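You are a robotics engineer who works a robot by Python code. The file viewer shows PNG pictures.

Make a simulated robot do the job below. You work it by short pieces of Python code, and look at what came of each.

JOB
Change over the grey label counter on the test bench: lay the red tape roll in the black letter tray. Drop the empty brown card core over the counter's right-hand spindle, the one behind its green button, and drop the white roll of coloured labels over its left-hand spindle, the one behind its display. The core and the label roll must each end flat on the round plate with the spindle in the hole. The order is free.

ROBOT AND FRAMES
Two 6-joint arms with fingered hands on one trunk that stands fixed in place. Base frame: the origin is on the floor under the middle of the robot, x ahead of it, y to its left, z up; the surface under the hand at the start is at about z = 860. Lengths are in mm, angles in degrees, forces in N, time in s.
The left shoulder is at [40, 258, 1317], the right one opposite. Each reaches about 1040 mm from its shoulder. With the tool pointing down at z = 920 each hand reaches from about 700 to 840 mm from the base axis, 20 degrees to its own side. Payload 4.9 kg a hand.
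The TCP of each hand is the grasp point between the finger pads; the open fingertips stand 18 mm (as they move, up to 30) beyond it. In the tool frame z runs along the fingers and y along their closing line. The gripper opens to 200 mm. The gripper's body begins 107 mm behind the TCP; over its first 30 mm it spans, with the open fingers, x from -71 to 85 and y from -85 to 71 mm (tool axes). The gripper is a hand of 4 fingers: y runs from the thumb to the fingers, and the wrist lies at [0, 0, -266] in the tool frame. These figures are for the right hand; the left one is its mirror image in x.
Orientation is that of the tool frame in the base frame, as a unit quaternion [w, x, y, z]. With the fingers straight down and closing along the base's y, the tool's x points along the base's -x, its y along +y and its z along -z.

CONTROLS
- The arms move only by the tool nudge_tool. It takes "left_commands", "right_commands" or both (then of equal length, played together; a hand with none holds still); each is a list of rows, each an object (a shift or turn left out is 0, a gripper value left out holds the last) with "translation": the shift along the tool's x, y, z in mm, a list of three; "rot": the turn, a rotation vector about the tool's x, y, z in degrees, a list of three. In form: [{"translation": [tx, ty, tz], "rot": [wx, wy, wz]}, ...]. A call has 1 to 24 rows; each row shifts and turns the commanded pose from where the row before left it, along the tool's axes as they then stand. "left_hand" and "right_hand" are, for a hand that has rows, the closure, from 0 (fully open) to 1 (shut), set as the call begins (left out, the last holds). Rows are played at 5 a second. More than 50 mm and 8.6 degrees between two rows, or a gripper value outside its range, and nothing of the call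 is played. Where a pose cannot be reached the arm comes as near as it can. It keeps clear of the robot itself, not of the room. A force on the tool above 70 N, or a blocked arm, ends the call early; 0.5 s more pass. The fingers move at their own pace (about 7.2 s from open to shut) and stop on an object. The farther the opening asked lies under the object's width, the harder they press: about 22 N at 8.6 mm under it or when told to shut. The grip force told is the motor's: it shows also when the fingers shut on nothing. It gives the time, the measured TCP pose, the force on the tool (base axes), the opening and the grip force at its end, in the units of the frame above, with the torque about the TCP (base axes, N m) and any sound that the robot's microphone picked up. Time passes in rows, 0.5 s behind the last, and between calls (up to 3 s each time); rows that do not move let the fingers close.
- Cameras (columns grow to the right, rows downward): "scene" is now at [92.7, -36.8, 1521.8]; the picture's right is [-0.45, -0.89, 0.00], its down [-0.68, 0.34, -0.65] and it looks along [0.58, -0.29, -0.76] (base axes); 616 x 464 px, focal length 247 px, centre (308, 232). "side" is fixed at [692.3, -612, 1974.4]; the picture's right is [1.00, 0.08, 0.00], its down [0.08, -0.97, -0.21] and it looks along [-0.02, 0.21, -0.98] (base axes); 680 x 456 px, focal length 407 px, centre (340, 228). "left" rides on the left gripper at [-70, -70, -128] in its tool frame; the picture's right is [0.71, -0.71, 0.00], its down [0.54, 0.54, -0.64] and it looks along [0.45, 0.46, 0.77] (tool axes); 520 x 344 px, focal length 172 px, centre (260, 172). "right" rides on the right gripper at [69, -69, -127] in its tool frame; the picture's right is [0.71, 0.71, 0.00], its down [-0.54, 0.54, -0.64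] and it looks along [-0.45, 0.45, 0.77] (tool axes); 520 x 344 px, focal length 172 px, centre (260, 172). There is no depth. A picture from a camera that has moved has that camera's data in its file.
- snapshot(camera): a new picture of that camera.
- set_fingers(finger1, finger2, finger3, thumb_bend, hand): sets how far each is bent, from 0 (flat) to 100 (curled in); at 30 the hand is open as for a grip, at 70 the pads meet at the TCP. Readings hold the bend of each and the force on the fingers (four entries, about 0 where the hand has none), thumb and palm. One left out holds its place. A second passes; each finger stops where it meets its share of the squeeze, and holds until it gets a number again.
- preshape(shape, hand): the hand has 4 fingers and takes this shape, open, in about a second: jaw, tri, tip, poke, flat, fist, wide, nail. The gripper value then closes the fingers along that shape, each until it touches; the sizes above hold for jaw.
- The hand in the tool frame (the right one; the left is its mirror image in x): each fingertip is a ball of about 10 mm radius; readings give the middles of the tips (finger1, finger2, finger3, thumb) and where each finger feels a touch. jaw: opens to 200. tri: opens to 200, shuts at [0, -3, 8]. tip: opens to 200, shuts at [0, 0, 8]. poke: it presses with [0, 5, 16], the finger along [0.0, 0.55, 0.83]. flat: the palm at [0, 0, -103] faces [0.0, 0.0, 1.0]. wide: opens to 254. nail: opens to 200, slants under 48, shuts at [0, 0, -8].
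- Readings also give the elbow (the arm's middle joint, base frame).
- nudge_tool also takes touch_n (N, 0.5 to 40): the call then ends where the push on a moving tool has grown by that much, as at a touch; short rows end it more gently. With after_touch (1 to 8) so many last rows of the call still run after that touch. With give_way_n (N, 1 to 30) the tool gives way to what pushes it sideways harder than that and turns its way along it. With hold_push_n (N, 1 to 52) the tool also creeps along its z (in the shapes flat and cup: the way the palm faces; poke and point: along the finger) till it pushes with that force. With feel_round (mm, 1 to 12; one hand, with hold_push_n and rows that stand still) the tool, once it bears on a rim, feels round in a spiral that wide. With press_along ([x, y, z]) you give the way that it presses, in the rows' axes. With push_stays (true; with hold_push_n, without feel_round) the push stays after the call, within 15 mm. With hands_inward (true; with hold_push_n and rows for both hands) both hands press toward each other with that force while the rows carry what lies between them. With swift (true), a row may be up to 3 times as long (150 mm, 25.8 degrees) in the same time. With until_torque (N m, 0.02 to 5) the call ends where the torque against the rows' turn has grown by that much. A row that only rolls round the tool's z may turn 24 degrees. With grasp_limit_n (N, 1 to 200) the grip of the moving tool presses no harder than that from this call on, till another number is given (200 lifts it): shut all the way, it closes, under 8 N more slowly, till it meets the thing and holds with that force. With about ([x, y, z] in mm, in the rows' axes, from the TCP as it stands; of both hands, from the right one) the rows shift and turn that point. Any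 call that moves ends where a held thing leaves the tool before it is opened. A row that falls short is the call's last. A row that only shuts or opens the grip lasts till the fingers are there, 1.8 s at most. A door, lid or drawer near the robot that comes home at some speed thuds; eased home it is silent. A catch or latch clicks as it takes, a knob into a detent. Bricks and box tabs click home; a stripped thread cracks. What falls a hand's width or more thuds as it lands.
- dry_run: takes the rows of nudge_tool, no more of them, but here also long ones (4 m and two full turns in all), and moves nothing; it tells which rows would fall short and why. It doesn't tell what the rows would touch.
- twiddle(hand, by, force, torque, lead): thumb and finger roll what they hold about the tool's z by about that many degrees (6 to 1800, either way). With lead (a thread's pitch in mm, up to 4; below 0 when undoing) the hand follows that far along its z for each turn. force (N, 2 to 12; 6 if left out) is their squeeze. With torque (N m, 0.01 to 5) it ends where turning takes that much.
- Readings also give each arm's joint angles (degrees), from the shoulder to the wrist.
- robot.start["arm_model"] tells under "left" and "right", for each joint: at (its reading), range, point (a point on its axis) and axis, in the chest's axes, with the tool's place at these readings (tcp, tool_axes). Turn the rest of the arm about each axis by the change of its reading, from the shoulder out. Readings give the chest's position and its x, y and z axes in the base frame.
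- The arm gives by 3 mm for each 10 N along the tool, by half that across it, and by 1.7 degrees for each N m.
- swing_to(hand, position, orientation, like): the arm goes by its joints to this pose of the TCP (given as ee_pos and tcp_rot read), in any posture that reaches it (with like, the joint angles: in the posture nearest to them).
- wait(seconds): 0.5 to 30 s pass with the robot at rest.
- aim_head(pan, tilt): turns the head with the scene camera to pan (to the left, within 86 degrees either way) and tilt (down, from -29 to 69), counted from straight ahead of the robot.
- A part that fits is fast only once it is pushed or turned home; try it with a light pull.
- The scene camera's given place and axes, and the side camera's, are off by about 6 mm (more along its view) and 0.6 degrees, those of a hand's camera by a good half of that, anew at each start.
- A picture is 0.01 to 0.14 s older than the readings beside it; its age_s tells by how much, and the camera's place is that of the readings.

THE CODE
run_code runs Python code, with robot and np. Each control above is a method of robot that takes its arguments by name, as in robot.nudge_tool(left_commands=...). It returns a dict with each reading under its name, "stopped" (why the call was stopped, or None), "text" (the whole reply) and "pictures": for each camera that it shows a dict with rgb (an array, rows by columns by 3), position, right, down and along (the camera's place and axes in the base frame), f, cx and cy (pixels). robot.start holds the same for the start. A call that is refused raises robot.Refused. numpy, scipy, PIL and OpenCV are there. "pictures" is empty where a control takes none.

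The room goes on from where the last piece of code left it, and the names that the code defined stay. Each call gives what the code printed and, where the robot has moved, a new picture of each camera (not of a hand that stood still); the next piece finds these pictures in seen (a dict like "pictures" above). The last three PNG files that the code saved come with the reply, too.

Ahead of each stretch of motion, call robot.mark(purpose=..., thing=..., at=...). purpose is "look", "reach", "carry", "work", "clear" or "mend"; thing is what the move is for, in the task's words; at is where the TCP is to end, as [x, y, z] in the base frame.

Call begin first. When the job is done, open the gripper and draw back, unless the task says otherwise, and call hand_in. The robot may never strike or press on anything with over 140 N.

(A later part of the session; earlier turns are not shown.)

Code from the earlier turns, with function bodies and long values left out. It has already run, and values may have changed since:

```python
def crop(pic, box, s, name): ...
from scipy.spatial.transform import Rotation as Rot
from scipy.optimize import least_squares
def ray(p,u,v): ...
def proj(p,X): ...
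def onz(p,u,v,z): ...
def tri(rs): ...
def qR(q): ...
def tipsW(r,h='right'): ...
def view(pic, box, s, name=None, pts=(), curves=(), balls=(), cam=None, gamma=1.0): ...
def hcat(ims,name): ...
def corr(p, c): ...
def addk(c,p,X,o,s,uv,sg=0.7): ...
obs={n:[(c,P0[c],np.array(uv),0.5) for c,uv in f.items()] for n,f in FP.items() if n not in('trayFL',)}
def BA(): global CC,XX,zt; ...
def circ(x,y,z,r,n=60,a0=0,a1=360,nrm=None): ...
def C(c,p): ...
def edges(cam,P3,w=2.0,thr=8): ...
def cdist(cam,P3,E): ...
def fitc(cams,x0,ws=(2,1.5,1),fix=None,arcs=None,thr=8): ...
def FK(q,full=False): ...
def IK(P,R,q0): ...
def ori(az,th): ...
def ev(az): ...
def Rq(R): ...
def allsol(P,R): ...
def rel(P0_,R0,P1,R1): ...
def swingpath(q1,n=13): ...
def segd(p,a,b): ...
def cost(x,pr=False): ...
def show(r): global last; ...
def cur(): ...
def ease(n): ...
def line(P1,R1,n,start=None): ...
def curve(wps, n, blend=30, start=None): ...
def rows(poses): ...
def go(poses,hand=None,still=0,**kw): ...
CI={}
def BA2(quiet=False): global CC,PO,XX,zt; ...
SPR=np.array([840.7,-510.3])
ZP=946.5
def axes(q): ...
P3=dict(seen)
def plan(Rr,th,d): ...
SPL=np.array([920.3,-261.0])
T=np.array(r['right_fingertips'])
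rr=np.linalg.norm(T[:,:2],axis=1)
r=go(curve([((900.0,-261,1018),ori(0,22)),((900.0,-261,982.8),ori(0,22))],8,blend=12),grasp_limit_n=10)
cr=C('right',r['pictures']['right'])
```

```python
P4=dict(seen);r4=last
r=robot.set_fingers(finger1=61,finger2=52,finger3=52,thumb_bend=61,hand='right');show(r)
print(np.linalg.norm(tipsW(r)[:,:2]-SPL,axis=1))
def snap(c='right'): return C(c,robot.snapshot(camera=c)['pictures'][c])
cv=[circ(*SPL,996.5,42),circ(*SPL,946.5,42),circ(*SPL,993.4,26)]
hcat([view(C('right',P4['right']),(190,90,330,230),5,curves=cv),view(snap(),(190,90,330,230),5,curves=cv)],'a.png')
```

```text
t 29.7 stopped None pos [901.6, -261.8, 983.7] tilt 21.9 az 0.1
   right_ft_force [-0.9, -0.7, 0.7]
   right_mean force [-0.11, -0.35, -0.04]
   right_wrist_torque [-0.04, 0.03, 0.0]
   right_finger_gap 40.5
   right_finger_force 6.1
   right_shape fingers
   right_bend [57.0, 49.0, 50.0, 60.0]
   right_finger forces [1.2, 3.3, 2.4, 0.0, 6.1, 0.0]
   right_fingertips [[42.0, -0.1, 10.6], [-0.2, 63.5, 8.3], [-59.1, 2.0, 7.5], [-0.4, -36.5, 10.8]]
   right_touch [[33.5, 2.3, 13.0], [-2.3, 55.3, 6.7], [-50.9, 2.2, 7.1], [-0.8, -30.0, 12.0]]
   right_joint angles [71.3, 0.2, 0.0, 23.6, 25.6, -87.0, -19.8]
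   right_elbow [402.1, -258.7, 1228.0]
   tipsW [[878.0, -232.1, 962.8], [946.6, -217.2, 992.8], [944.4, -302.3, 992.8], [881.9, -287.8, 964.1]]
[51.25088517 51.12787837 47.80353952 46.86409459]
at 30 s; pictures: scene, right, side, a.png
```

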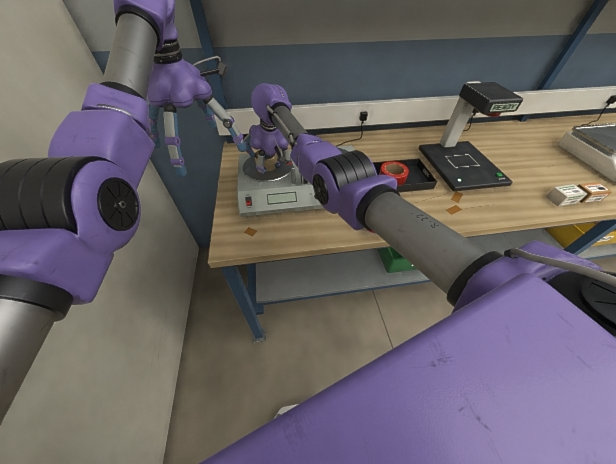

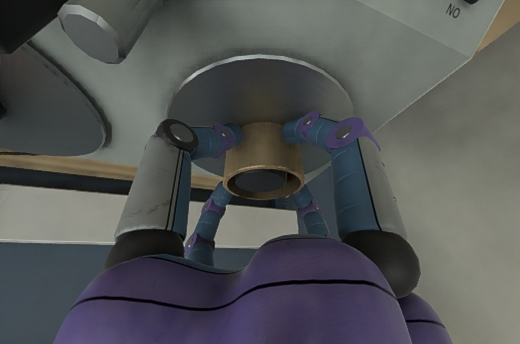

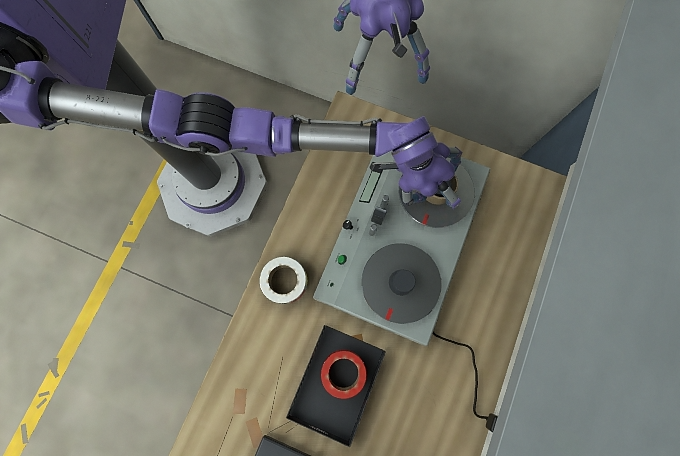

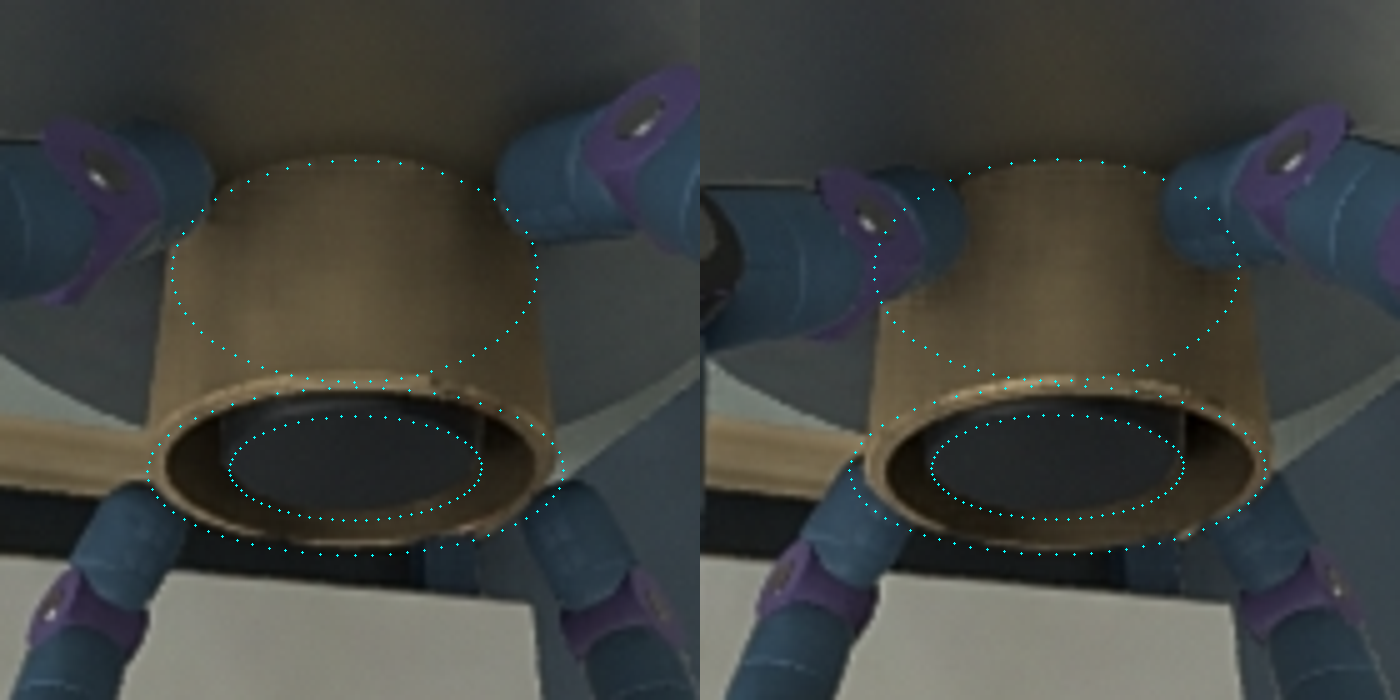

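```python
robot.mark(purpose='carry',thing='brown card core',at=[821,-507,984])
p,R=cur()
r=go(curve([((p[0]-1,p[1]-2,1062),R),((820.9,-507.4,1066),ori(-18,22)),((820.9,-507.4,1042),ori(-18,22))],19,blend=20))
```

```text
t 33.9 stopped None pos [822.5, -506.4, 1039.5] tilt 22.2 az -16.9
   right_ft_force [-0.4, -0.8, -0.8]
   right_wrist_torque [-0.01, 0.0, 0.02]
   right_finger_gap 37.0
   right_finger_force 7.1
   right_shape fingers
   right_bend [58.0, 47.0, 52.0, 61.0]
   right_finger forces [1.4, 5.6, 3.4, 0.0, 3.6, 0.0]
   right_fingertips [[40.2, 2.2, 8.6], [1.1, 66.7, 9.3], [-54.8, 1.2, 8.4], [0.2, -32.4, 8.2]]
   right_touch [[31.9, 4.2, 11.9], [-1.6, 59.9, 6.6], [-49.4, 4.8, 9.2], [-1.4, -23.7, 11.5]]
   right_joint angles [59.2, 19.9, 0.0, 52.0, 44.9, -109.9, -5.3]
   right_elbow [360.0, -383.5, 1164.7]
   right joints allow a turn about the tool's z of [170.0, -160.0]
   tipsW [[810.9, -471.2, 1021.5], [881.2, -474.7, 1048.7], [849.0, -554.6, 1046.5], [798.3, -522.5, 1023.1]]
at 34 s; pictures: scene, right, side
```

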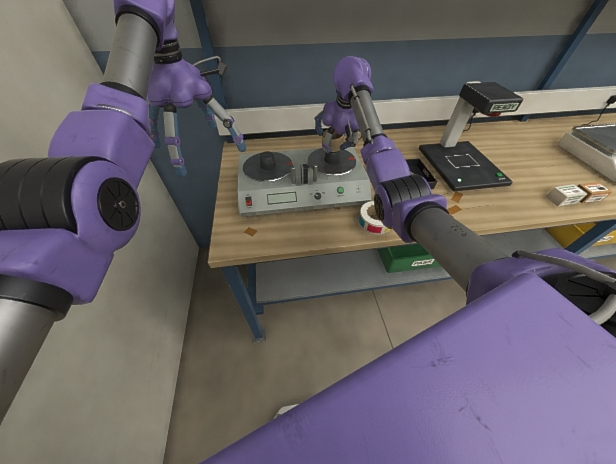

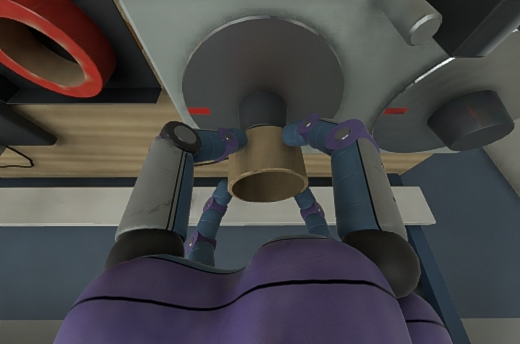

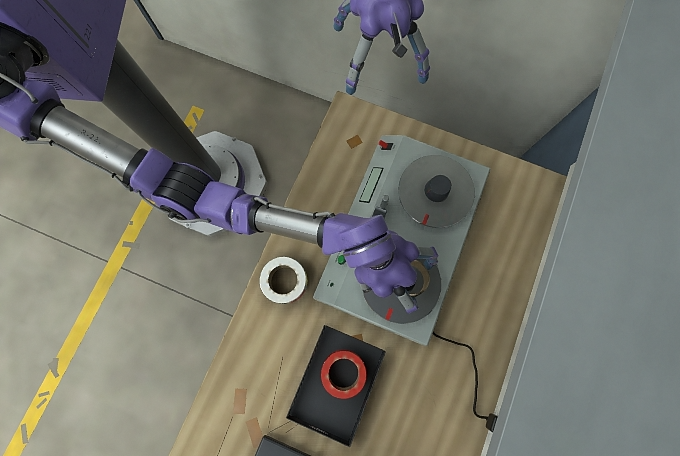

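```python
P5=dict(seen);r5=last
def ringcurves(y,H,Ro,Ri,az,n=72,full=False,barc=32):
    Rm=Rot.from_rotvec(np.radians([y[3],y[4],0]));top=np.array(y[:3]);bot=top+Rm.apply([0,0,-H])
    if full: return [circ(*top,Ri,n=n,nrm=y[3:]),circ(*bot,Ro,n=n,nrm=y[3:]),circ(*top,Ro,n=n,nrm=y[3:])],bot
    return [circ(*top,Ri,n=n,nrm=y[3:]),circ(*bot,Ro,n=24,a0=az+180-barc,a1=az+180+barc,nrm=y[3:]),circ(*top,Ro,n=40,a0=az-110,a1=az+110,nrm=y[3:])],bot
def fitring(cam,y0,H,Ro,Ri,az,ws=(3,2,1.2,1),barc=32):
    y=np.array(y0,float)
    for w in ws:
        Es=[edges(cam,c,w,4) for c in ringcurves(y,H,Ro,Ri,az,barc=barc)[0]]
        f=lambda y:np.concatenate([cdist(cam,c,E) for c,E in zip(ringcurves(y,H,Ro,Ri,az,720,True)[0],Es) if len(E)])
        s=least_squares(f,y,loss='soft_l1',f_scale=.25);y=s.x
    return y,ringcurves(y,H,Ro,Ri,az)[1],np.median(abs(s.fun))
ims=[]
for pic,y0,az in [(P4['right'],(920,-261,995,0,0),0),(P5['right'],(843,-505,1051,0,0),-17)]:
    cam=C('right',pic);y,b,e=fitring(cam,y0,49,41.7,37.7,az);print(y.round(1),b.round(1),round(e,2))
    ims.append(view(cam,(190,70,330,230),5,curves=ringcurves(y,49,41.7,37.7,az)[0]+([circ(*SPR,946.5,30.5),circ(*SPR,993.4,26)] if az else []),gamma=.7))
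hcat(ims,'a.png')
print('plate',fitc([cam],(841,-510,946.5,99),fix={2:946.5},arcs=[(80,250)]))
tw=np.array(last['right_ee_pos'])+np.array(last['right_touch'])@cur()[1].T
print('touch circle',least_squares(lambda c:np.linalg.norm(tw[:,:2]-c[:2],axis=1)-c[2],[840,-510,42]).x)
```

```text
[ 9.196e+02 -2.620e+02  9.947e+02  2.000e-01  2.000e-01] [ 919.4 -261.8  945.7] 0.13
[ 845.  -505.2 1053.9   -3.3   -2.9] [ 847.4 -508.  1005.1] 0.32
plate (array([ 841.5, -508.8,  946.5,   98.9]), 0.22, [66])
touch circle [ 845.77068754 -507.46263516   40.77774002]
at 34 s; pictures: a.png
```

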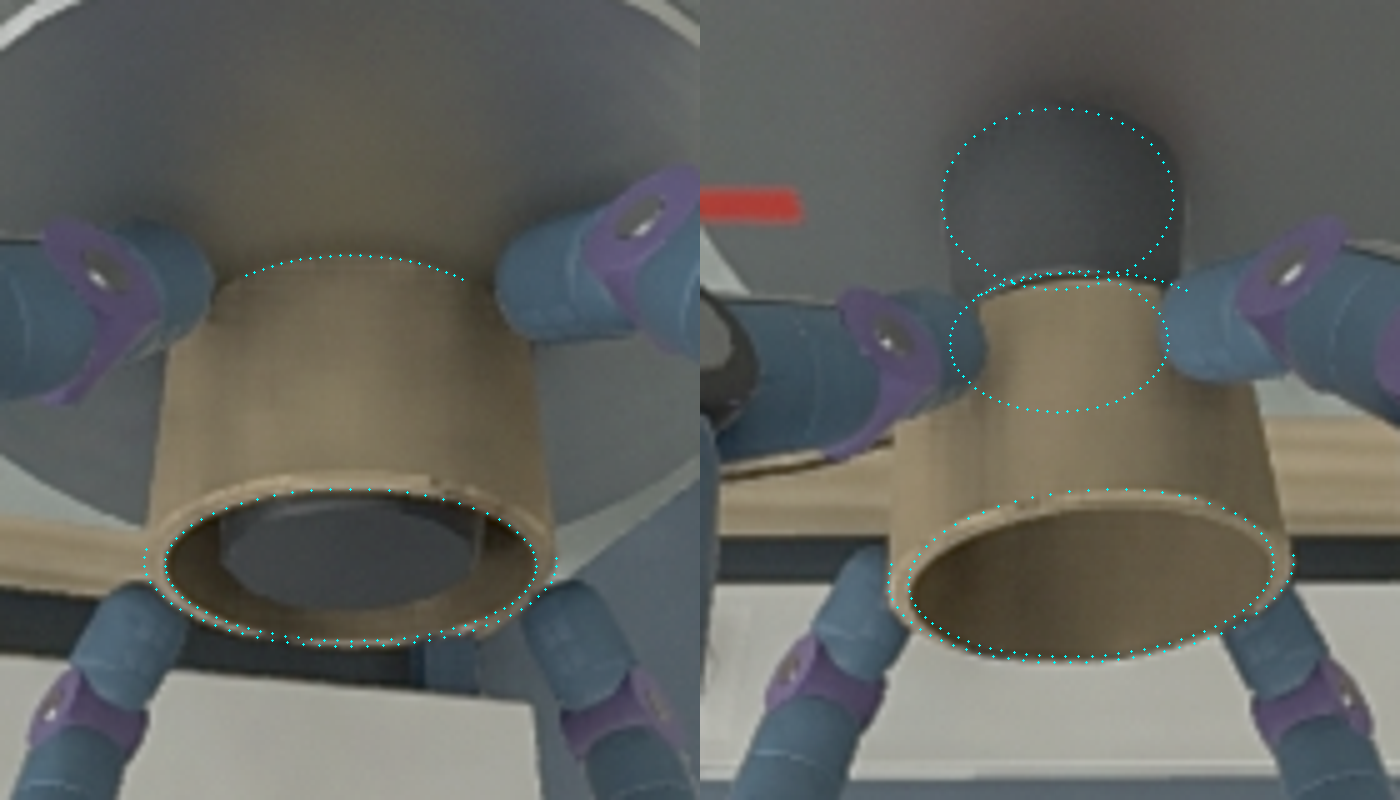

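```python
cam=C('right',P5['right'])
def px(l,o=(190,70),s=5,dx=700): return np.array([(o[0]+(u-dx)/s,o[1]+v/s) for u,v in l])
E0=[px([(912,596),(960,540),(1040,511),(1120,504),(1200,513),(1274,568),(1200,635),(1080,657),(970,645)]),px([(990,290),(1060,278),(1150,280)]),px([(890,590),(1290,565),(1110,487),(1000,501),(1220,500)])]
y0=least_squares(lambda y:np.concatenate([cdist(cam,c,E) for c,E in zip(ringcurves(y,49,41.5,37.7,-17,720,True)[0],E0)]),[845,-505,1053,-3,-2]).x
yc,bc,e=fitring(cam,y0,49,41.5,37.7,-17,ws=(1,1),barc=22);print(y0.round(1),yc.round(1),bc.round(1),e)
hcat([view(cam,(190,70,330,230),5,curves=ringcurves(yc,49,41.5,37.7,-17,full=True)[0],gamma=.7),view(C('scene',P5['scene']),(300,110,370,190),10,curves=ringcurves(yc,49,41.5,37.7,-17,n=30,full=True)[0][1:],gamma=.7)],'a.png')
```

```text
[ 8.451e+02 -5.052e+02  1.055e+03 -3.500e+00 -7.000e-01] [ 846.  -505.7 1055.    -3.5   -1.4] [ 847.2 -508.7 1006.1] 0.3391028013144609
at 34 s; pictures: a.png
```

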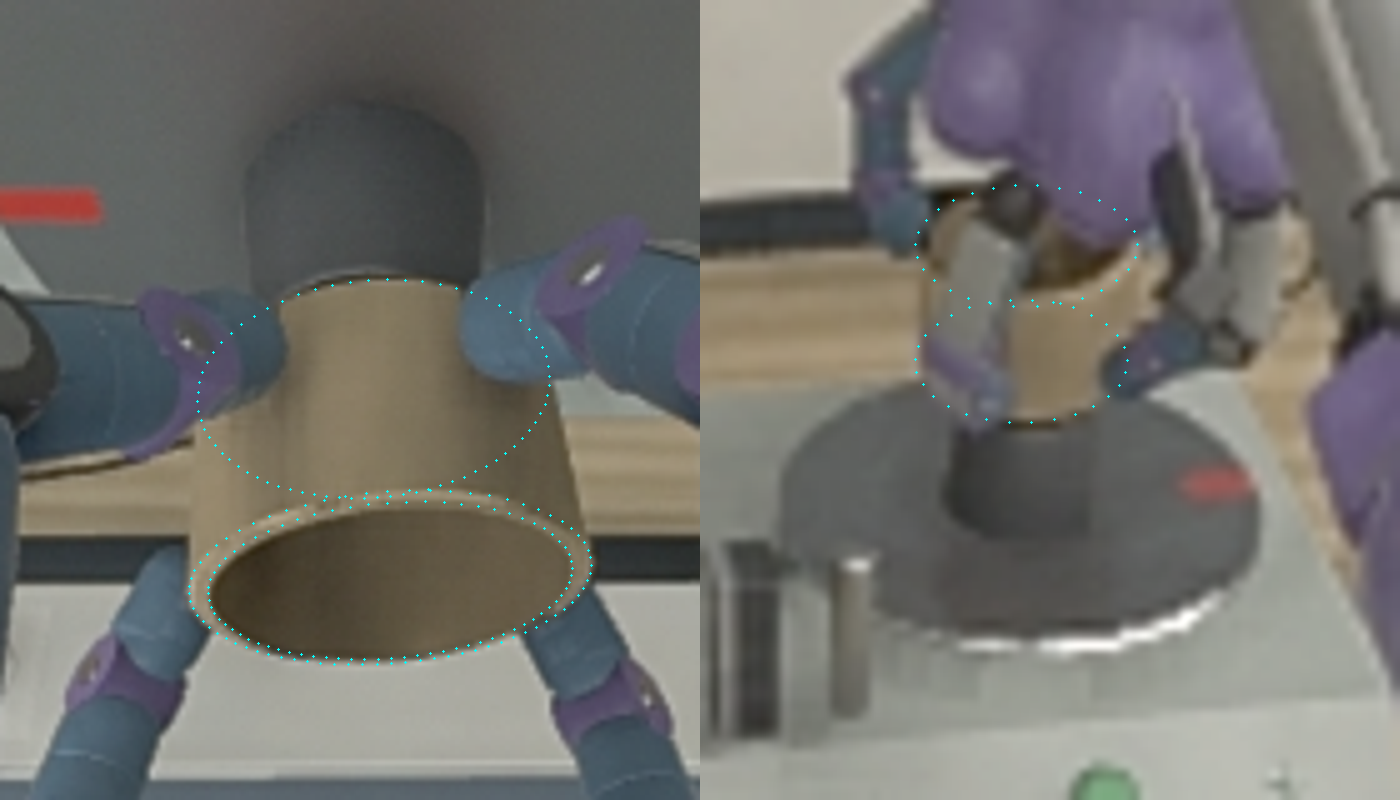

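```python
p,R=cur();bc=np.array([846.4,-508.6,1006.]);dR=Rot.from_rotvec(np.radians([3.3,0.9,0])).as_matrix()
def tcp_for(b): return np.array(b)+dR@(p-bc)
r=go(curve([(tcp_for([841.3,-509.2,994]),dR@R),(tcp_for([841.3,-509.2,945]),dR@R)],13,blend=6),touch_n=2.5)
```

```text
t 37.3 stopped None pos [819.4, -508.6, 980.2] tilt 20.7 az -9.7
   right_ft_force [1.0, 0.7, 1.0]
   right_wrist_torque [0.02, 0.0, -0.01]
   right_finger_gap 36.7
   right_finger_force 6.9
   right_shape fingers
   right_bend [58.0, 47.0, 52.0, 61.0]
   right_finger forces [1.6, 5.6, 3.3, 0.1, 3.5, 0.1]
   right_fingertips [[40.2, 2.2, 8.6], [-0.3, 67.4, 8.5], [-54.8, 1.2, 8.4], [0.2, -32.4, 8.2]]
   right_touch [[32.8, 4.3, 12.6], [-2.2, 59.2, 6.6], [-49.3, 5.7, 7.6], [-0.7, -23.1, 11.0]]
   right_joint angles [56.2, 20.7, 0.0, 48.5, 45.6, -103.1, -8.7]
   right_elbow [348.2, -392.3, 1153.3]
   right joints allow a turn about the tool's z of [180.0, -160.0]
   tipsW [[807.6, -472.5, 964.3], [879.1, -478.2, 991.5], [846.1, -557.0, 984.3], [795.0, -523.9, 963.3]]
at 37 s; pictures: scene, right, side
```

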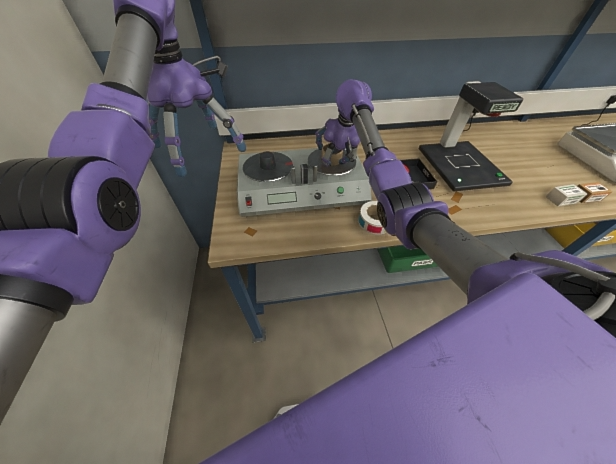

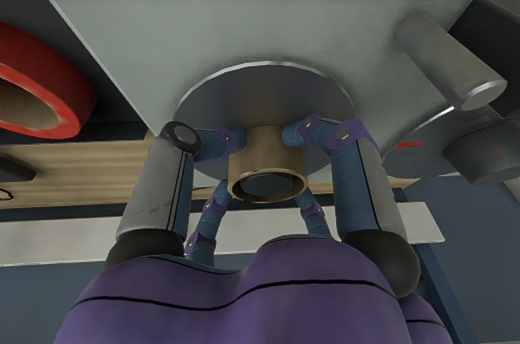

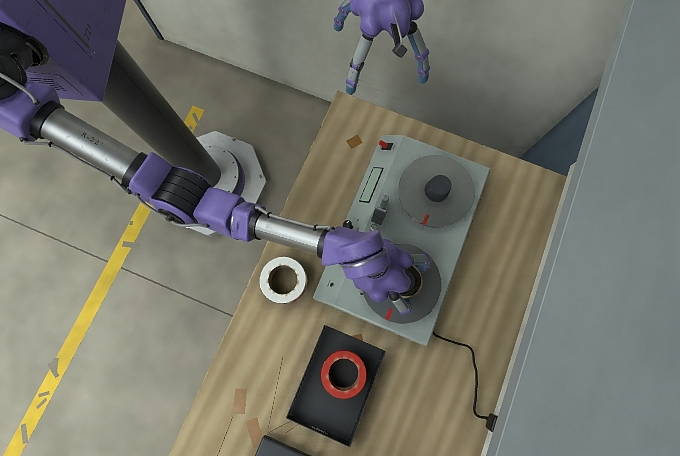

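```python
cam=C('right',seen['right']);y,b,e=fitring(cam,(841,-509,995.5,0,0),49,41.5,37.7,-17,ws=(1.5,1,1),barc=22);print(y.round(1),b.round(1),e)
assert b[2]<950
p,R=cur()
robot.mark(purpose='clear',thing='brown card core',at=[float(p[0]),float(p[1]),1045])
r=robot.set_fingers(finger1=54.3,finger2=43,finger3=48,thumb_bend=57.3,hand='right');show(r)
assert max(r['right_finger forces'])<0.6
r=go(line((p[0],p[1],1045),R,5))
WH=np.array([538.4,-524.6])
for az in [-18,-30,-40,-50]:
    for z in [899,990,1060]:
        q,e=IK(np.array([*WH,z])-2.5*ev(az),ori(az,18.5),[10,50,0,110,70,-100,0]);print(az,z,q.round(),round(e,1),FK(q,True)[2][3].round())
```

```text
[ 8.424e+02 -5.093e+02  9.957e+02 -3.000e-01  4.000e-01] [ 842.  -509.6  946.7] 0.22322694844140675
t 38.2 stopped None pos [819.2, -509.0, 980.0] tilt 20.7 az -9.7
   right_ft_force [0.1, -0.4, -0.7]
   right_mean force [0.11, 0.31, 0.31]
   right_wrist_torque [-0.03, 0.0, 0.01]
   right_finger_gap 48.6
   right_finger_force 0.0
   right_shape fingers
   right_bend [55.0, 43.0, 48.0, 57.0]
   right_finger forces [0.0, 0.0, 0.1, 0.0, 0.0, 0.0]
   right_fingertips [[47.5, 0.1, 9.2], [0.0, 77.3, 8.6], [-64.2, -0.9, 8.9], [-0.1, -42.3, 8.3]]
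   right_joint angles [56.1, 20.7, 0.0, 48.5, 45.6, -103.1, -8.7]
   right_elbow [348.2, -392.3, 1153.3]
   tipsW [[802.8, -467.5, 961.4], [887.1, -473.8, 993.9], [848.2, -566.8, 985.0], [786.6, -529.1, 960.2]]
t 39.6 stopped None pos [818.4, -507.9, 1043.6] tilt 20.5 az -9.8
   right_ft_force [1.0, 0.5, 0.4]
   right_wrist_torque [0.0, 0.01, 0.0]
   right_finger_gap 49.9
   right_finger_force 0.0
   right_shape fingers
   right_bend [54.0, 43.0, 48.0, 57.0]
   right_finger forces [0.0, 0.1, 0.0, 0.0, 0.1, 0.0]
   right_fingertips [[48.7, 0.3, 9.1], [0.0, 77.3, 8.6], [-64.9, -0.2, 8.9], [-0.1, -42.3, 8.3]]
   right_joint angles [60.7, 21.0, 0.0, 49.9, 49.0, -111.7, -4.5]
   right_elbow [361.2, -392.8, 1174.7]
   right joints allow a turn about the tool's z of [170.0, -160.0]
   tipsW [[801.6, -465.2, 1025.0], [886.5, -472.8, 1057.3], [848.2, -566.0, 1048.8], [785.7, -528.0, 1024.0]]
-18 899 [ -2.  57.   0. 108.  78. -99.  18.] 0.0 [  65. -572. 1114.]
-18 990 [   2.   69.    0.  112.   92. -103.   25.] 0.0 [  76. -607. 1186.]
-18 1060 [   9.   74.    0.  113.  102. -109.   29.] 0.0 [  86. -617. 1222.]
-30 899 [   1.   52.    0.  108.   75. -107.   32.] 0.0 [  76. -552. 1088.]
-30 990 [   6.   61.    0.  112.   90. -116.   41.] 0.0 [  91. -586. 1142.]
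-30 1060 [  14.   65.    0.  113.  101. -126.   47.] 0.0 [ 108. -595. 1169.]
-40 899 [   4.   48.    0.  107.   73. -115.   44.] 0.0 [  87. -533. 1067.]
-40 990 [  10.   55.    0.  112.   89. -126.   54.] 0.0 [ 107. -564. 1112.]
-40 1060 [  17.   58.    0.  113.  102. -139.   63.] 0.0 [ 129. -573. 1135.]
-50 899 [   6.   43.    0.  106.   71. -122.   55.] 0.0 [ 100. -513. 1050.]
-50 990 [  13.   49.    0.  111.   89. -137.   68.] 0.0 [ 124. -541. 1087.]
-50 1060 [  21.   51.    0.  112.  107. -154.   81.] 0.0 [ 151. -549. 1110.]
at 40 s; pictures: scene, right, side
```

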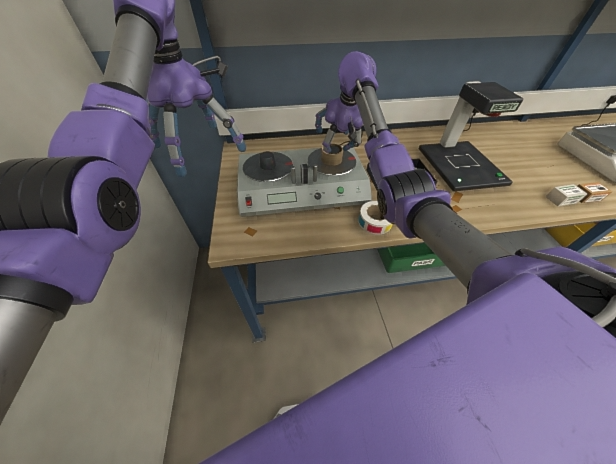

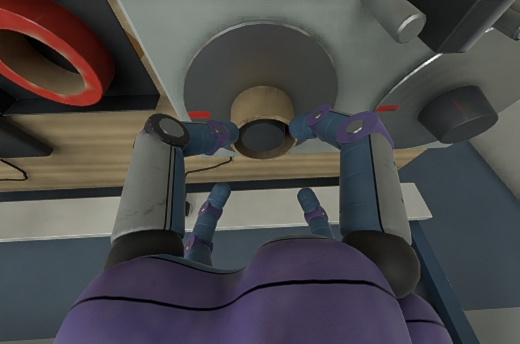

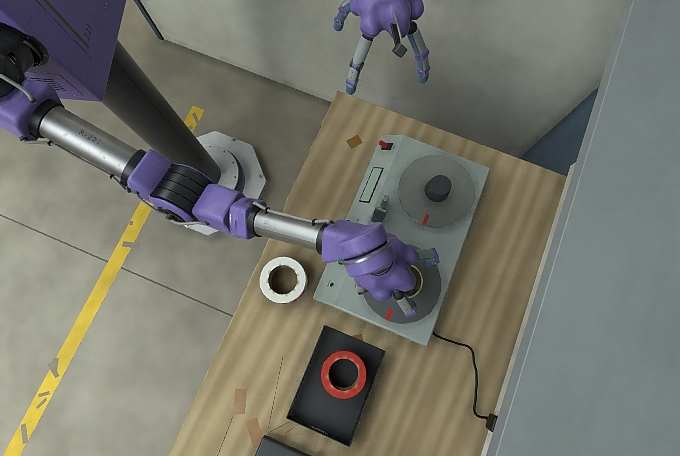

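```python
robot.mark(purpose='reach',thing='white roll of coloured labels',at=[536,-524,899])
r=go(curve([((730,-530,1058),ori(-20,19)),((570,-528,1020),ori(-25,18.5)),((531,-521.2,960),ori(-25,18.5))],16,blend=40),hand=0.315,grasp_limit_n=18)
```

```text
t 43.2 stopped None pos [530.3, -520.2, 960.1] tilt 18.7 az -25.6
   right_ft_force [0.1, -0.2, 0.5]
   right_wrist_torque [0.03, 0.01, 0.06]
   right_finger_gap 137.7
   right_finger_force 0.1
   right_shape jaw
   right_bend [43.0, 43.0, 43.0, 43.0]
   right_finger forces [0.0, 0.0, 0.0, 0.1, 0.0, 0.0]
   right_fingertips [[77.9, -0.4, 7.1], [-0.4, 77.9, 9.0], [-77.6, 0.3, 8.6], [0.5, -77.9, 9.9]]
   right_joint angles [0.7, 64.3, 0.0, 112.6, 86.1, -105.4, 33.4]
   right_elbow [75.5, -592.3, 1154.1]
   right joints allow a turn about the tool's z of [140.0, -200.0]
   tipsW [[508.5, -449.2, 935.6], [603.8, -494.5, 969.2], [556.4, -593.2, 969.7], [462.2, -548.4, 933.0]]
at 43 s; pictures: scene, right, side
```

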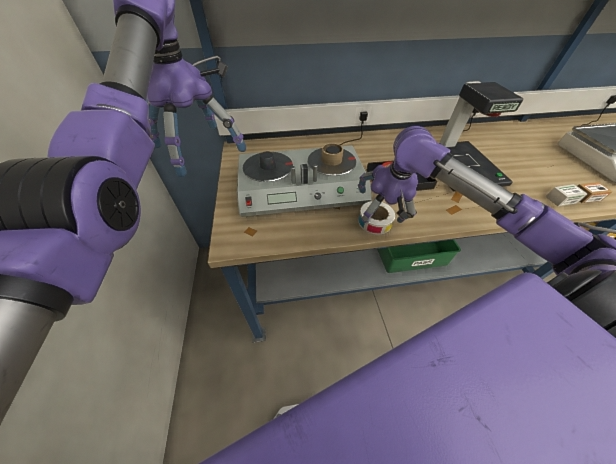

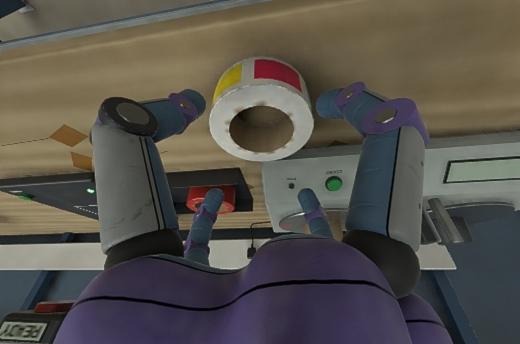

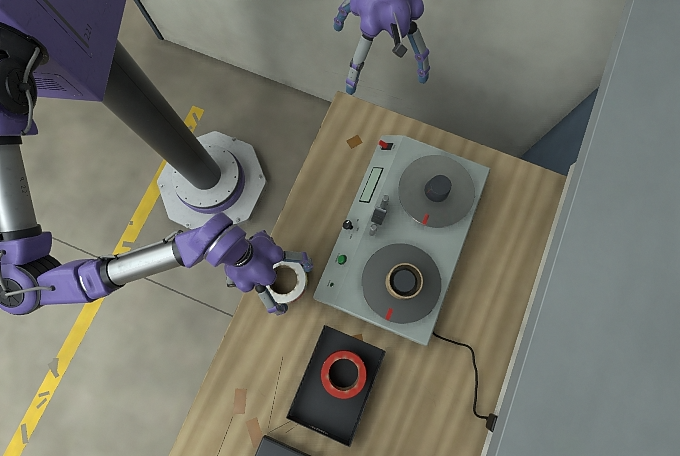

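```python
P6=dict(seen);cr=C('right',P6['right'])
for n,x0 in [('white_o',(538.3,-524.6,908,60)),('white_i',(538.3,-524.6,908,37.7))]:
    x,e,k=fitc([cr],x0,fix={2:x0[2]},ws=(3,2,1));print(n,x,e,k)
    CI[n][1].append(('right',P6['right'],edges(cr,circ(*x,n=48),1.0)))
obs['green'].append(('right',P6['right'],np.array([334.5,184]),1.0));obs['led'].append(('right',P6['right'],np.array([291.5,186]),0.8))
BA2();cr=C('right',P6['right']);w=CI['white_o'][0]
ft=fitc([cr],(w[0],w[1],859,w[3]),fix={0:w[0],3:w[3]},arcs=[(110,200)]);print('foot',ft)
view(cr,(170,30,350,220),5,'a.png',curves=[circ(*w),circ(*CI['white_i'][0]),circ(*ft[0])],balls=[(x,10) for x in tipsW(last)])
```

```text
white_o [ 538.5 -524.8  908.    59.9] 0.11 [66]
white_i [ 539.5 -525.   908.    37.9] 0.1 [71]
rms 0.32 table 858.8 1.8
side [-0.73 -3.47  4.41 -0.03  0.11 -0.36]
scene [-6.63 -0.5  -2.18 -0.23 -0.24 -0.59]
right [ 0.16 -0.9  -7.71  0.13 -0.2   0.03]
left [-2.1   1.61  4.07 -0.16 -0.13 -0.08]
white_o [ 538.5 -524.8  907.9   60.1] [0.7 0.6 1.  0.2]
white_i [ 538.7 -524.6  908.8   37.7] [0.7 0.6 1.  0.2]
red_o [ 840.6 -510.2  993.6   56.1] [0.9 0.6 1.  0.2]
red_i [ 841.1 -509.8  994.4   37.4] [0.9 0.6 1.  0.2]
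core_i [ 920.5 -261.2  996.4   37.7] [1.  0.6 0.9 0.2]
plateR [ 841.2 -510.   948.    99.1] [1.  0.7 1.5 0.4]
plateL [ 921.4 -261.1  945.9   99.8] [1.2 0.7 1.5 0.5]
markR [ 815.2 -590.3  946.7]
markL [ 894.7 -341.7  946.4]
post2 [ 758.1 -389.  1007.8]
foot (array([ 538.5, -524.6,  860.6,   60.1]), 0.12, [72])
at 43 s; pictures: a.png
```

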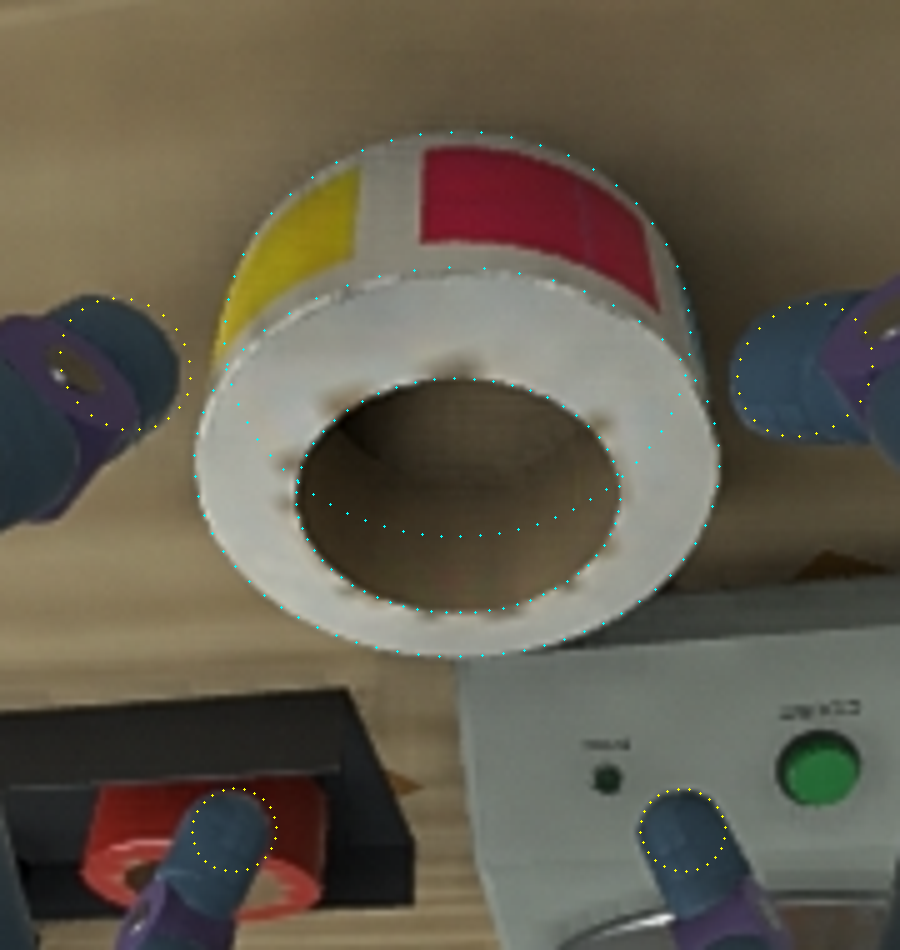

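```python
WH=np.array([538.5,-524.7]);g=np.array([*WH,0])-2.4*ev(-25)
r=go(curve([(g+[0,0,930],ori(-25,17.7)),(g+[0,0,897.7],ori(-25,17.7))],7,blend=12),hand=0.34)
if r and not r['stopped'] and abs(r['right_ft_force'][2])<4 and r['right_ee_pos'][2]<899.6:
    r=robot.nudge_tool(right_commands=[dict(translation=[0,0,0])],right_hand=0.51,grasp_limit_n=18);show(r)
```

```text
t 44.9 stopped None pos [536.8, -523.5, 898.5] tilt 17.5 az -25.1
   right_ft_force [0.0, -0.3, 0.0]
   right_wrist_torque [0.01, 0.03, -0.02]
   right_finger_gap 130.3
   right_finger_force 0.1
   right_shape jaw
   right_bend [44.0, 44.0, 44.0, 44.0]
   right_finger forces [0.1, 0.0, 0.1, 0.1, 0.0, 0.1]
   right_fingertips [[75.9, -0.6, 7.9], [0.2, 75.1, 8.2], [-74.7, 0.3, 8.2], [-0.5, -75.4, 7.9]]
   right_joint angles [0.8, 53.6, 0.0, 107.1, 77.4, -105.4, 26.3]
   right_elbow [75.7, -558.5, 1094.3]
   right joints allow a turn about the tool's z of [140.0, -190.0]
   tipsW [[514.6, -454.5, 874.6], [607.3, -497.5, 906.6], [562.8, -593.5, 906.7], [470.5, -551.9, 875.1]]
t 45.8 stopped None pos [536.5, -523.5, 898.6] tilt 17.4 az -24.6
   right_ft_force [-0.7, -0.4, -0.1]
   right_mean force [-0.45, 0.03, 0.1]
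   right_wrist_torque [0.04, 0.09, 0.04]
   right_finger_gap 115.2
   right_finger_force 18.2
   right_shape jaw
   right_bend [47.0, 47.0, 47.0, 47.0]
   right_finger forces [13.9, 14.0, 13.9, 0.0, 15.0, 0.0]
   right_fingertips [[68.0, -0.9, 8.0], [0.1, 67.7, 7.8], [-66.5, 0.7, 7.9], [-0.1, -67.4, 7.4]]
   right_touch [[61.2, 0.6, 8.7], [0.9, 60.8, 7.2], [-61.3, -1.4, 5.5], [1.5, -60.4, 8.6]]
   right_joint angles [0.8, 53.6, 0.0, 107.0, 77.6, -105.5, 26.3]
   right_elbow [72.4, -560.8, 1095.5]
   right joints allow a turn about the tool's z of [140.0, -190.0]
   tipsW [[516.3, -461.9, 876.4], [600.1, -500.0, 905.5], [560.4, -585.7, 905.3], [477.3, -548.8, 877.3]]
at 46 s; pictures: scene, right, side
```

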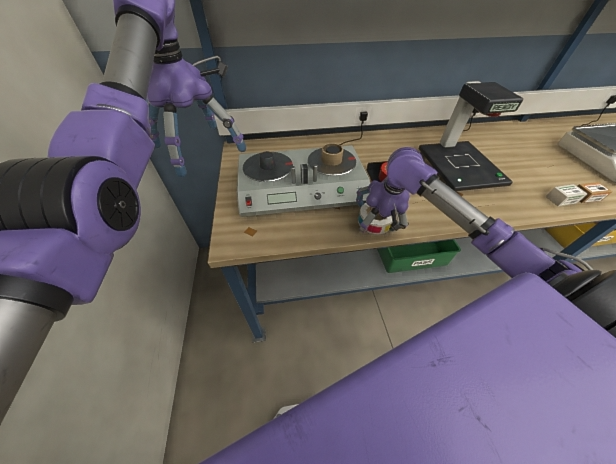

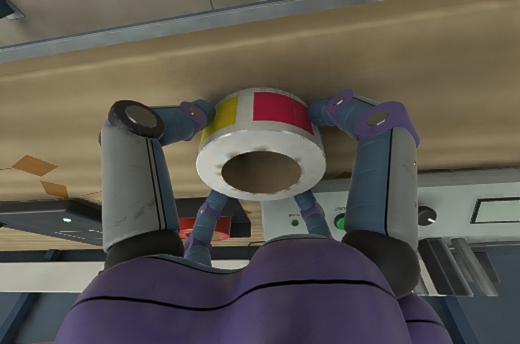

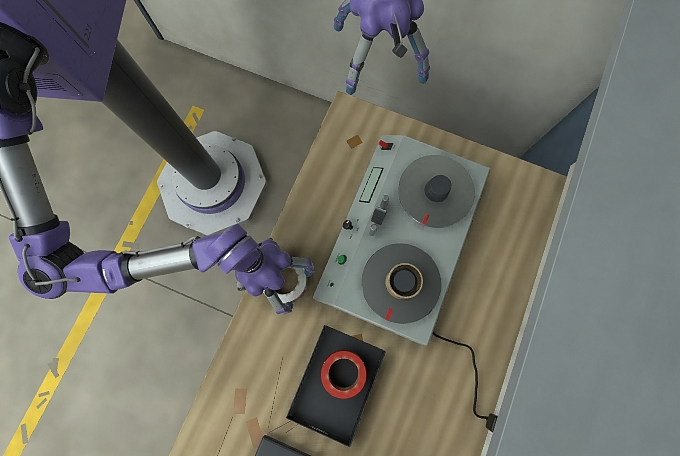

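```python
P7=dict(seen);r7=last
robot.mark(purpose='carry',thing='white roll of coloured labels',at=[911,-261,992])
p,R=cur()
r=go(line(p+[3,3,45],R,5))
ok=r and not r['stopped'] and all(t is not None for t in r['right_touch']) and abs(r['right_finger_gap']-r7['right_finger_gap'])<2.5
cam=snap();y,b,e=fitring(cam,(*(cur()[0]+[2,-1,9.5]),0,0),48,60,37.7,-25,barc=28);print(y.round(1),b.round(1),e)
if ok and np.hypot(y[3],y[4])<3:
    r=go(curve([((595,-465,1085),ori(-20,19)),((845,-305,1090),ori(-3,23)),((906,-262,1078),ori(0,24)),((911.5,-261,1052),ori(0,24))],23,blend=28))
```

```text
t 47.3 stopped None pos [540.4, -521.9, 944.4] tilt 17.5 az -24.7
   right_ft_force [0.1, 0.5, -1.9]
   right_wrist_torque [0.0, 0.03, -0.02]
   right_finger_gap 115.0
   right_finger_force 17.8
   right_shape jaw
   right_bend [47.0, 47.0, 47.0, 47.0]
   right_finger forces [15.0, 14.8, 14.7, 0.0, 15.5, 0.1]
   right_fingertips [[68.0, -0.9, 8.0], [-0.3, 66.7, 7.2], [-66.5, 0.7, 7.9], [-0.1, -67.4, 7.4]]
   right_touch [[61.3, -0.1, 9.2], [0.3, 61.4, 7.4], [-60.7, -0.9, 5.5], [0.3, -61.7, 8.9]]
   right_joint angles [3.9, 57.2, 0.0, 109.3, 84.1, -110.6, 30.8]
   right_elbow [86.8, -571.1, 1116.8]
   right joints allow a turn about the tool's z of [140.0, -200.0]
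   tipsW [[520.4, -460.3, 922.1], [603.1, -499.2, 951.8], [564.1, -584.2, 951.1], [481.2, -547.0, 923.0]]
[ 5.429e+02 -5.213e+02  9.544e+02 -2.000e-01  0.000e+00] [ 542.8 -521.4  906.4] 0.19091025025218977
t 52.2 stopped None pos [909.7, -259.9, 1051.6] tilt 23.8 az 0.3
   right_ft_force [-0.7, -0.4, -2.9]
   right_wrist_torque [0.01, 0.02, -0.01]
   right_finger_gap 115.0
   right_finger_force 18.0
   right_shape jaw
   right_bend [47.0, 47.0, 47.0, 47.0]
   right_finger forces [15.2, 14.9, 15.0, 0.0, 15.8, 0.0]
   right_fingertips [[68.0, -0.9, 8.0], [1.2, 66.6, 7.2], [-66.5, 0.7, 7.9], [-0.1, -67.4, 7.4]]
   right_touch [[61.5, 0.9, 8.9], [-0.2, 60.6, 7.3], [-61.2, -0.7, 5.8], [1.4, -60.6, 9.7]]
   right_joint angles [73.1, 0.2, 0.0, 29.6, 28.6, -94.3, -16.7]
   right_elbow [408.8, -258.7, 1240.4]
   right joints allow a turn about the tool's z of [190.0, -150.0]
   tipsW [[868.4, -212.4, 1024.7], [954.9, -212.0, 1063.8], [956.3, -306.5, 1063.4], [869.1, -307.5, 1025.5]]
at 52 s; pictures: scene, right, side
```

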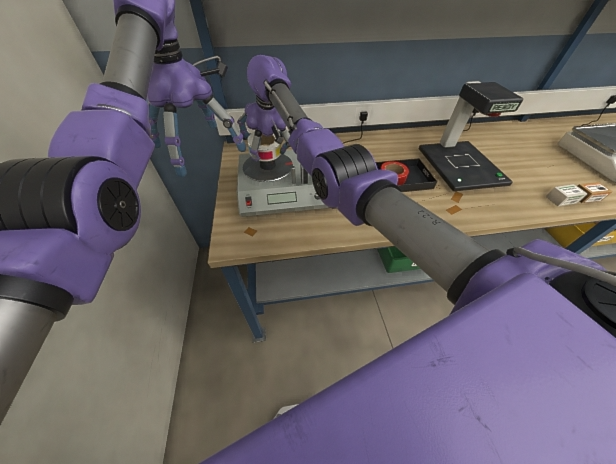

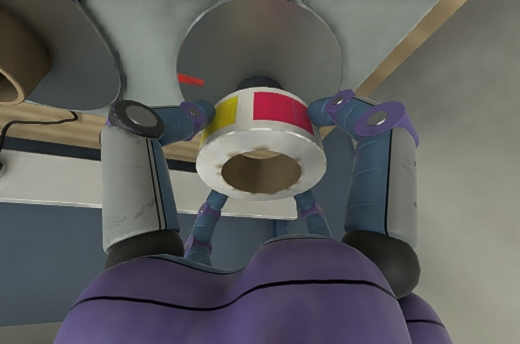

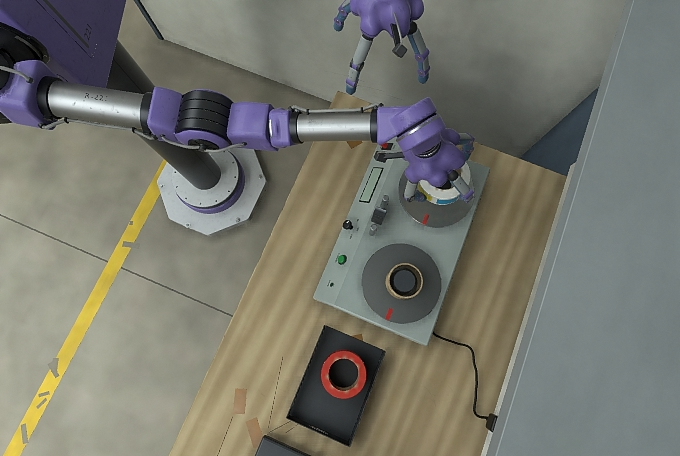

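```python
P8=dict(seen);cam=C('right',P8['right']);p,R=cur()
y,b,e=fitring(cam,(*(p+[1,0,10]),0,-6.3),48,60,37.7,0,barc=28,ws=(2,1.2,1));print(y.round(1),b.round(1),e)
pl=fitc([cam],(*SPL,946.5,99.5),fix={2:946.5},arcs=[(95,265)]);print('plate',pl)
off=SPL+[-2,0]-b[:2];print(off);assert np.linalg.norm(off)<6 and np.linalg.norm(pl[0][:2]-SPL)<3
zend=p[2]-(b[2]-60*np.sin(np.radians(np.hypot(y[3],y[4])))-ZP)-3.5;print(zend)
r=go(curve([((*(p[:2]+off),p[2]-14),R),((*(p[:2]+off),zend),R)],13,blend=6),touch_n=3.5)
```

```text
[ 910.8 -258.5 1062.4    0.    -6.5] [ 916.2 -258.4 1014.7] 0.1976140251646371
plate (array([ 919.4, -260. ,  946.5,   99.1]), 0.21, [50])
[ 2.07576861 -2.56859071]
986.6432678670778
t 55.7 stopped stopped in row 13 (right hand): the force on the tool changed by as much as was asked; the commanded pose now lies on the row's line, as far along as the tool got pos [910.9, -262.1, 993.4] tilt 23.8 az 0.6
   right_ft_force [-0.5, 0.1, -1.6]
   right_wrist_torque [-0.03, 0.08, 0.01]
   right_finger_gap 115.4
   right_finger_force 17.6
   right_shape jaw
   right_bend [47.0, 47.0, 47.0, 47.0]
   right_finger forces [16.1, 15.1, 16.0, 0.1, 17.5, 0.1]
   right_fingertips [[68.0, -0.9, 8.0], [0.1, 67.0, 7.4], [-67.4, -1.2, 7.9], [-0.1, -68.0, 7.6]]
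   right_touch [[60.8, 0.9, 8.9], [-1.2, 60.2, 7.1], [-61.7, -0.9, 5.8], [1.3, -61.7, 9.5]]
   right_joint angles [72.5, 0.4, 0.0, 22.3, 24.7, -84.2, -20.9]
   right_elbow [405.4, -260.7, 1239.0]
   right joints allow a turn about the tool's z of [190.0, -150.0]
   stopped in row 13 (right hand) the force on the tool changed by as much as was asked; the commanded pose now lies on the row's line, as far along as the tool got
   tipsW [[869.6, -214.5, 966.6], [957.2, -214.7, 1006.0], [956.9, -310.7, 1004.9], [870.0, -310.1, 966.8]]
at 56 s; pictures: scene, right, side
```

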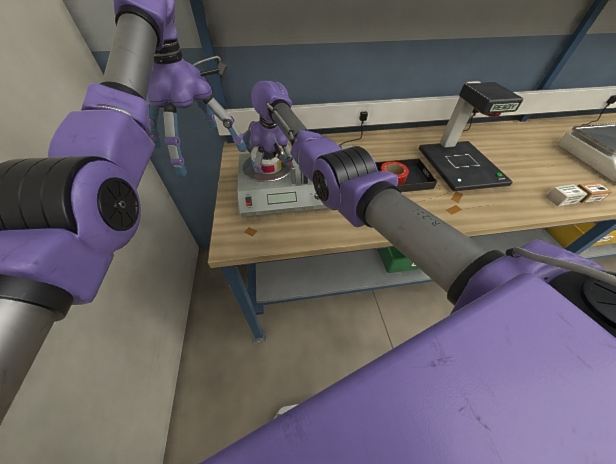

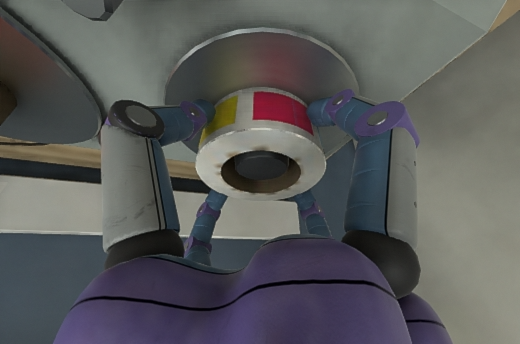

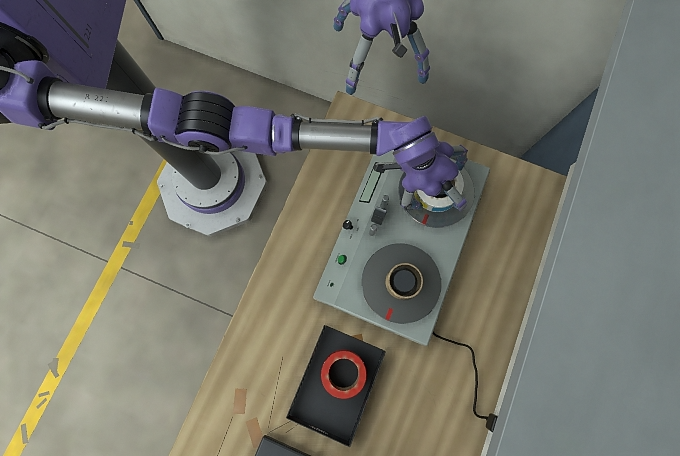

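```python
robot.mark(purpose='clear',thing='white roll of coloured labels',at=[760,-340,1140])
p,R=cur()
r=go([(p,R)]*4,hand=0.32)
assert r['right_finger_gap']>130 and max(r['right_finger forces'])<1
r=go(curve([((p[0]-6,p[1],1075),R),((760,-340,1140),ori(-6,24))],13,blend=30),hand=0.2)
```

```text
t 57.3 stopped None pos [911.1, -262.2, 993.5] tilt 24.1 az 0.3
   right_ft_force [-0.1, -0.1, 0.2]
   right_mean force [-0.01, 0.13, -0.22]
   right_wrist_torque [-0.02, -0.03, -0.02]
   right_finger_gap 136.5
   right_finger_force 0.1
   right_shape jaw
   right_bend [43.0, 43.0, 43.0, 43.0]
   right_finger forces [0.0, 0.0, 0.0, 0.1, 0.1, 0.1]
   right_fingertips [[77.4, -0.2, 7.7], [0.1, 78.1, 7.9], [-78.2, 0.2, 8.3], [0.5, -78.1, 8.0]]
   right_joint angles [72.2, 0.4, 0.0, 22.8, 24.7, -84.2, -20.9]
   right_elbow [406.0, -261.0, 1231.5]
   right joints allow a turn about the tool's z of [190.0, -150.0]
   tipsW [[864.2, -207.5, 964.3], [964.7, -207.0, 1008.9], [965.0, -317.5, 1008.4], [863.5, -316.9, 963.4]]
t 60.4 stopped None pos [763.0, -340.8, 1140.2] tilt 24.1 az -5.7
   right_ft_force [0.3, 0.6, -0.7]
   right_wrist_torque [0.01, 0.02, 0.02]
   right_finger_gap 156.5
   right_finger_force 0.1
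   right_shape jaw
   right_bend [38.0, 38.0, 38.0, 39.0]
   right_finger forces [0.0, 0.0, 0.1, 0.1, 0.0, 0.0]
   right_fingertips [[89.8, -0.5, 8.3], [-0.8, 89.7, 8.2], [-89.0, 0.4, 7.3], [0.4, -88.9, 8.6]]
   right_joint angles [52.9, 9.1, 0.0, 82.8, 64.4, -145.7, 16.3]
   right_elbow [355.1, -316.4, 1121.2]
   right joints allow a turn about the tool's z of [150.0, -180.0]
   tipsW [[714.6, -272.6, 1106.5], [830.6, -284.3, 1158.8], [817.2, -409.1, 1159.4], [703.0, -397.8, 1106.6]]
at 60 s; pictures: scene, right, side
```

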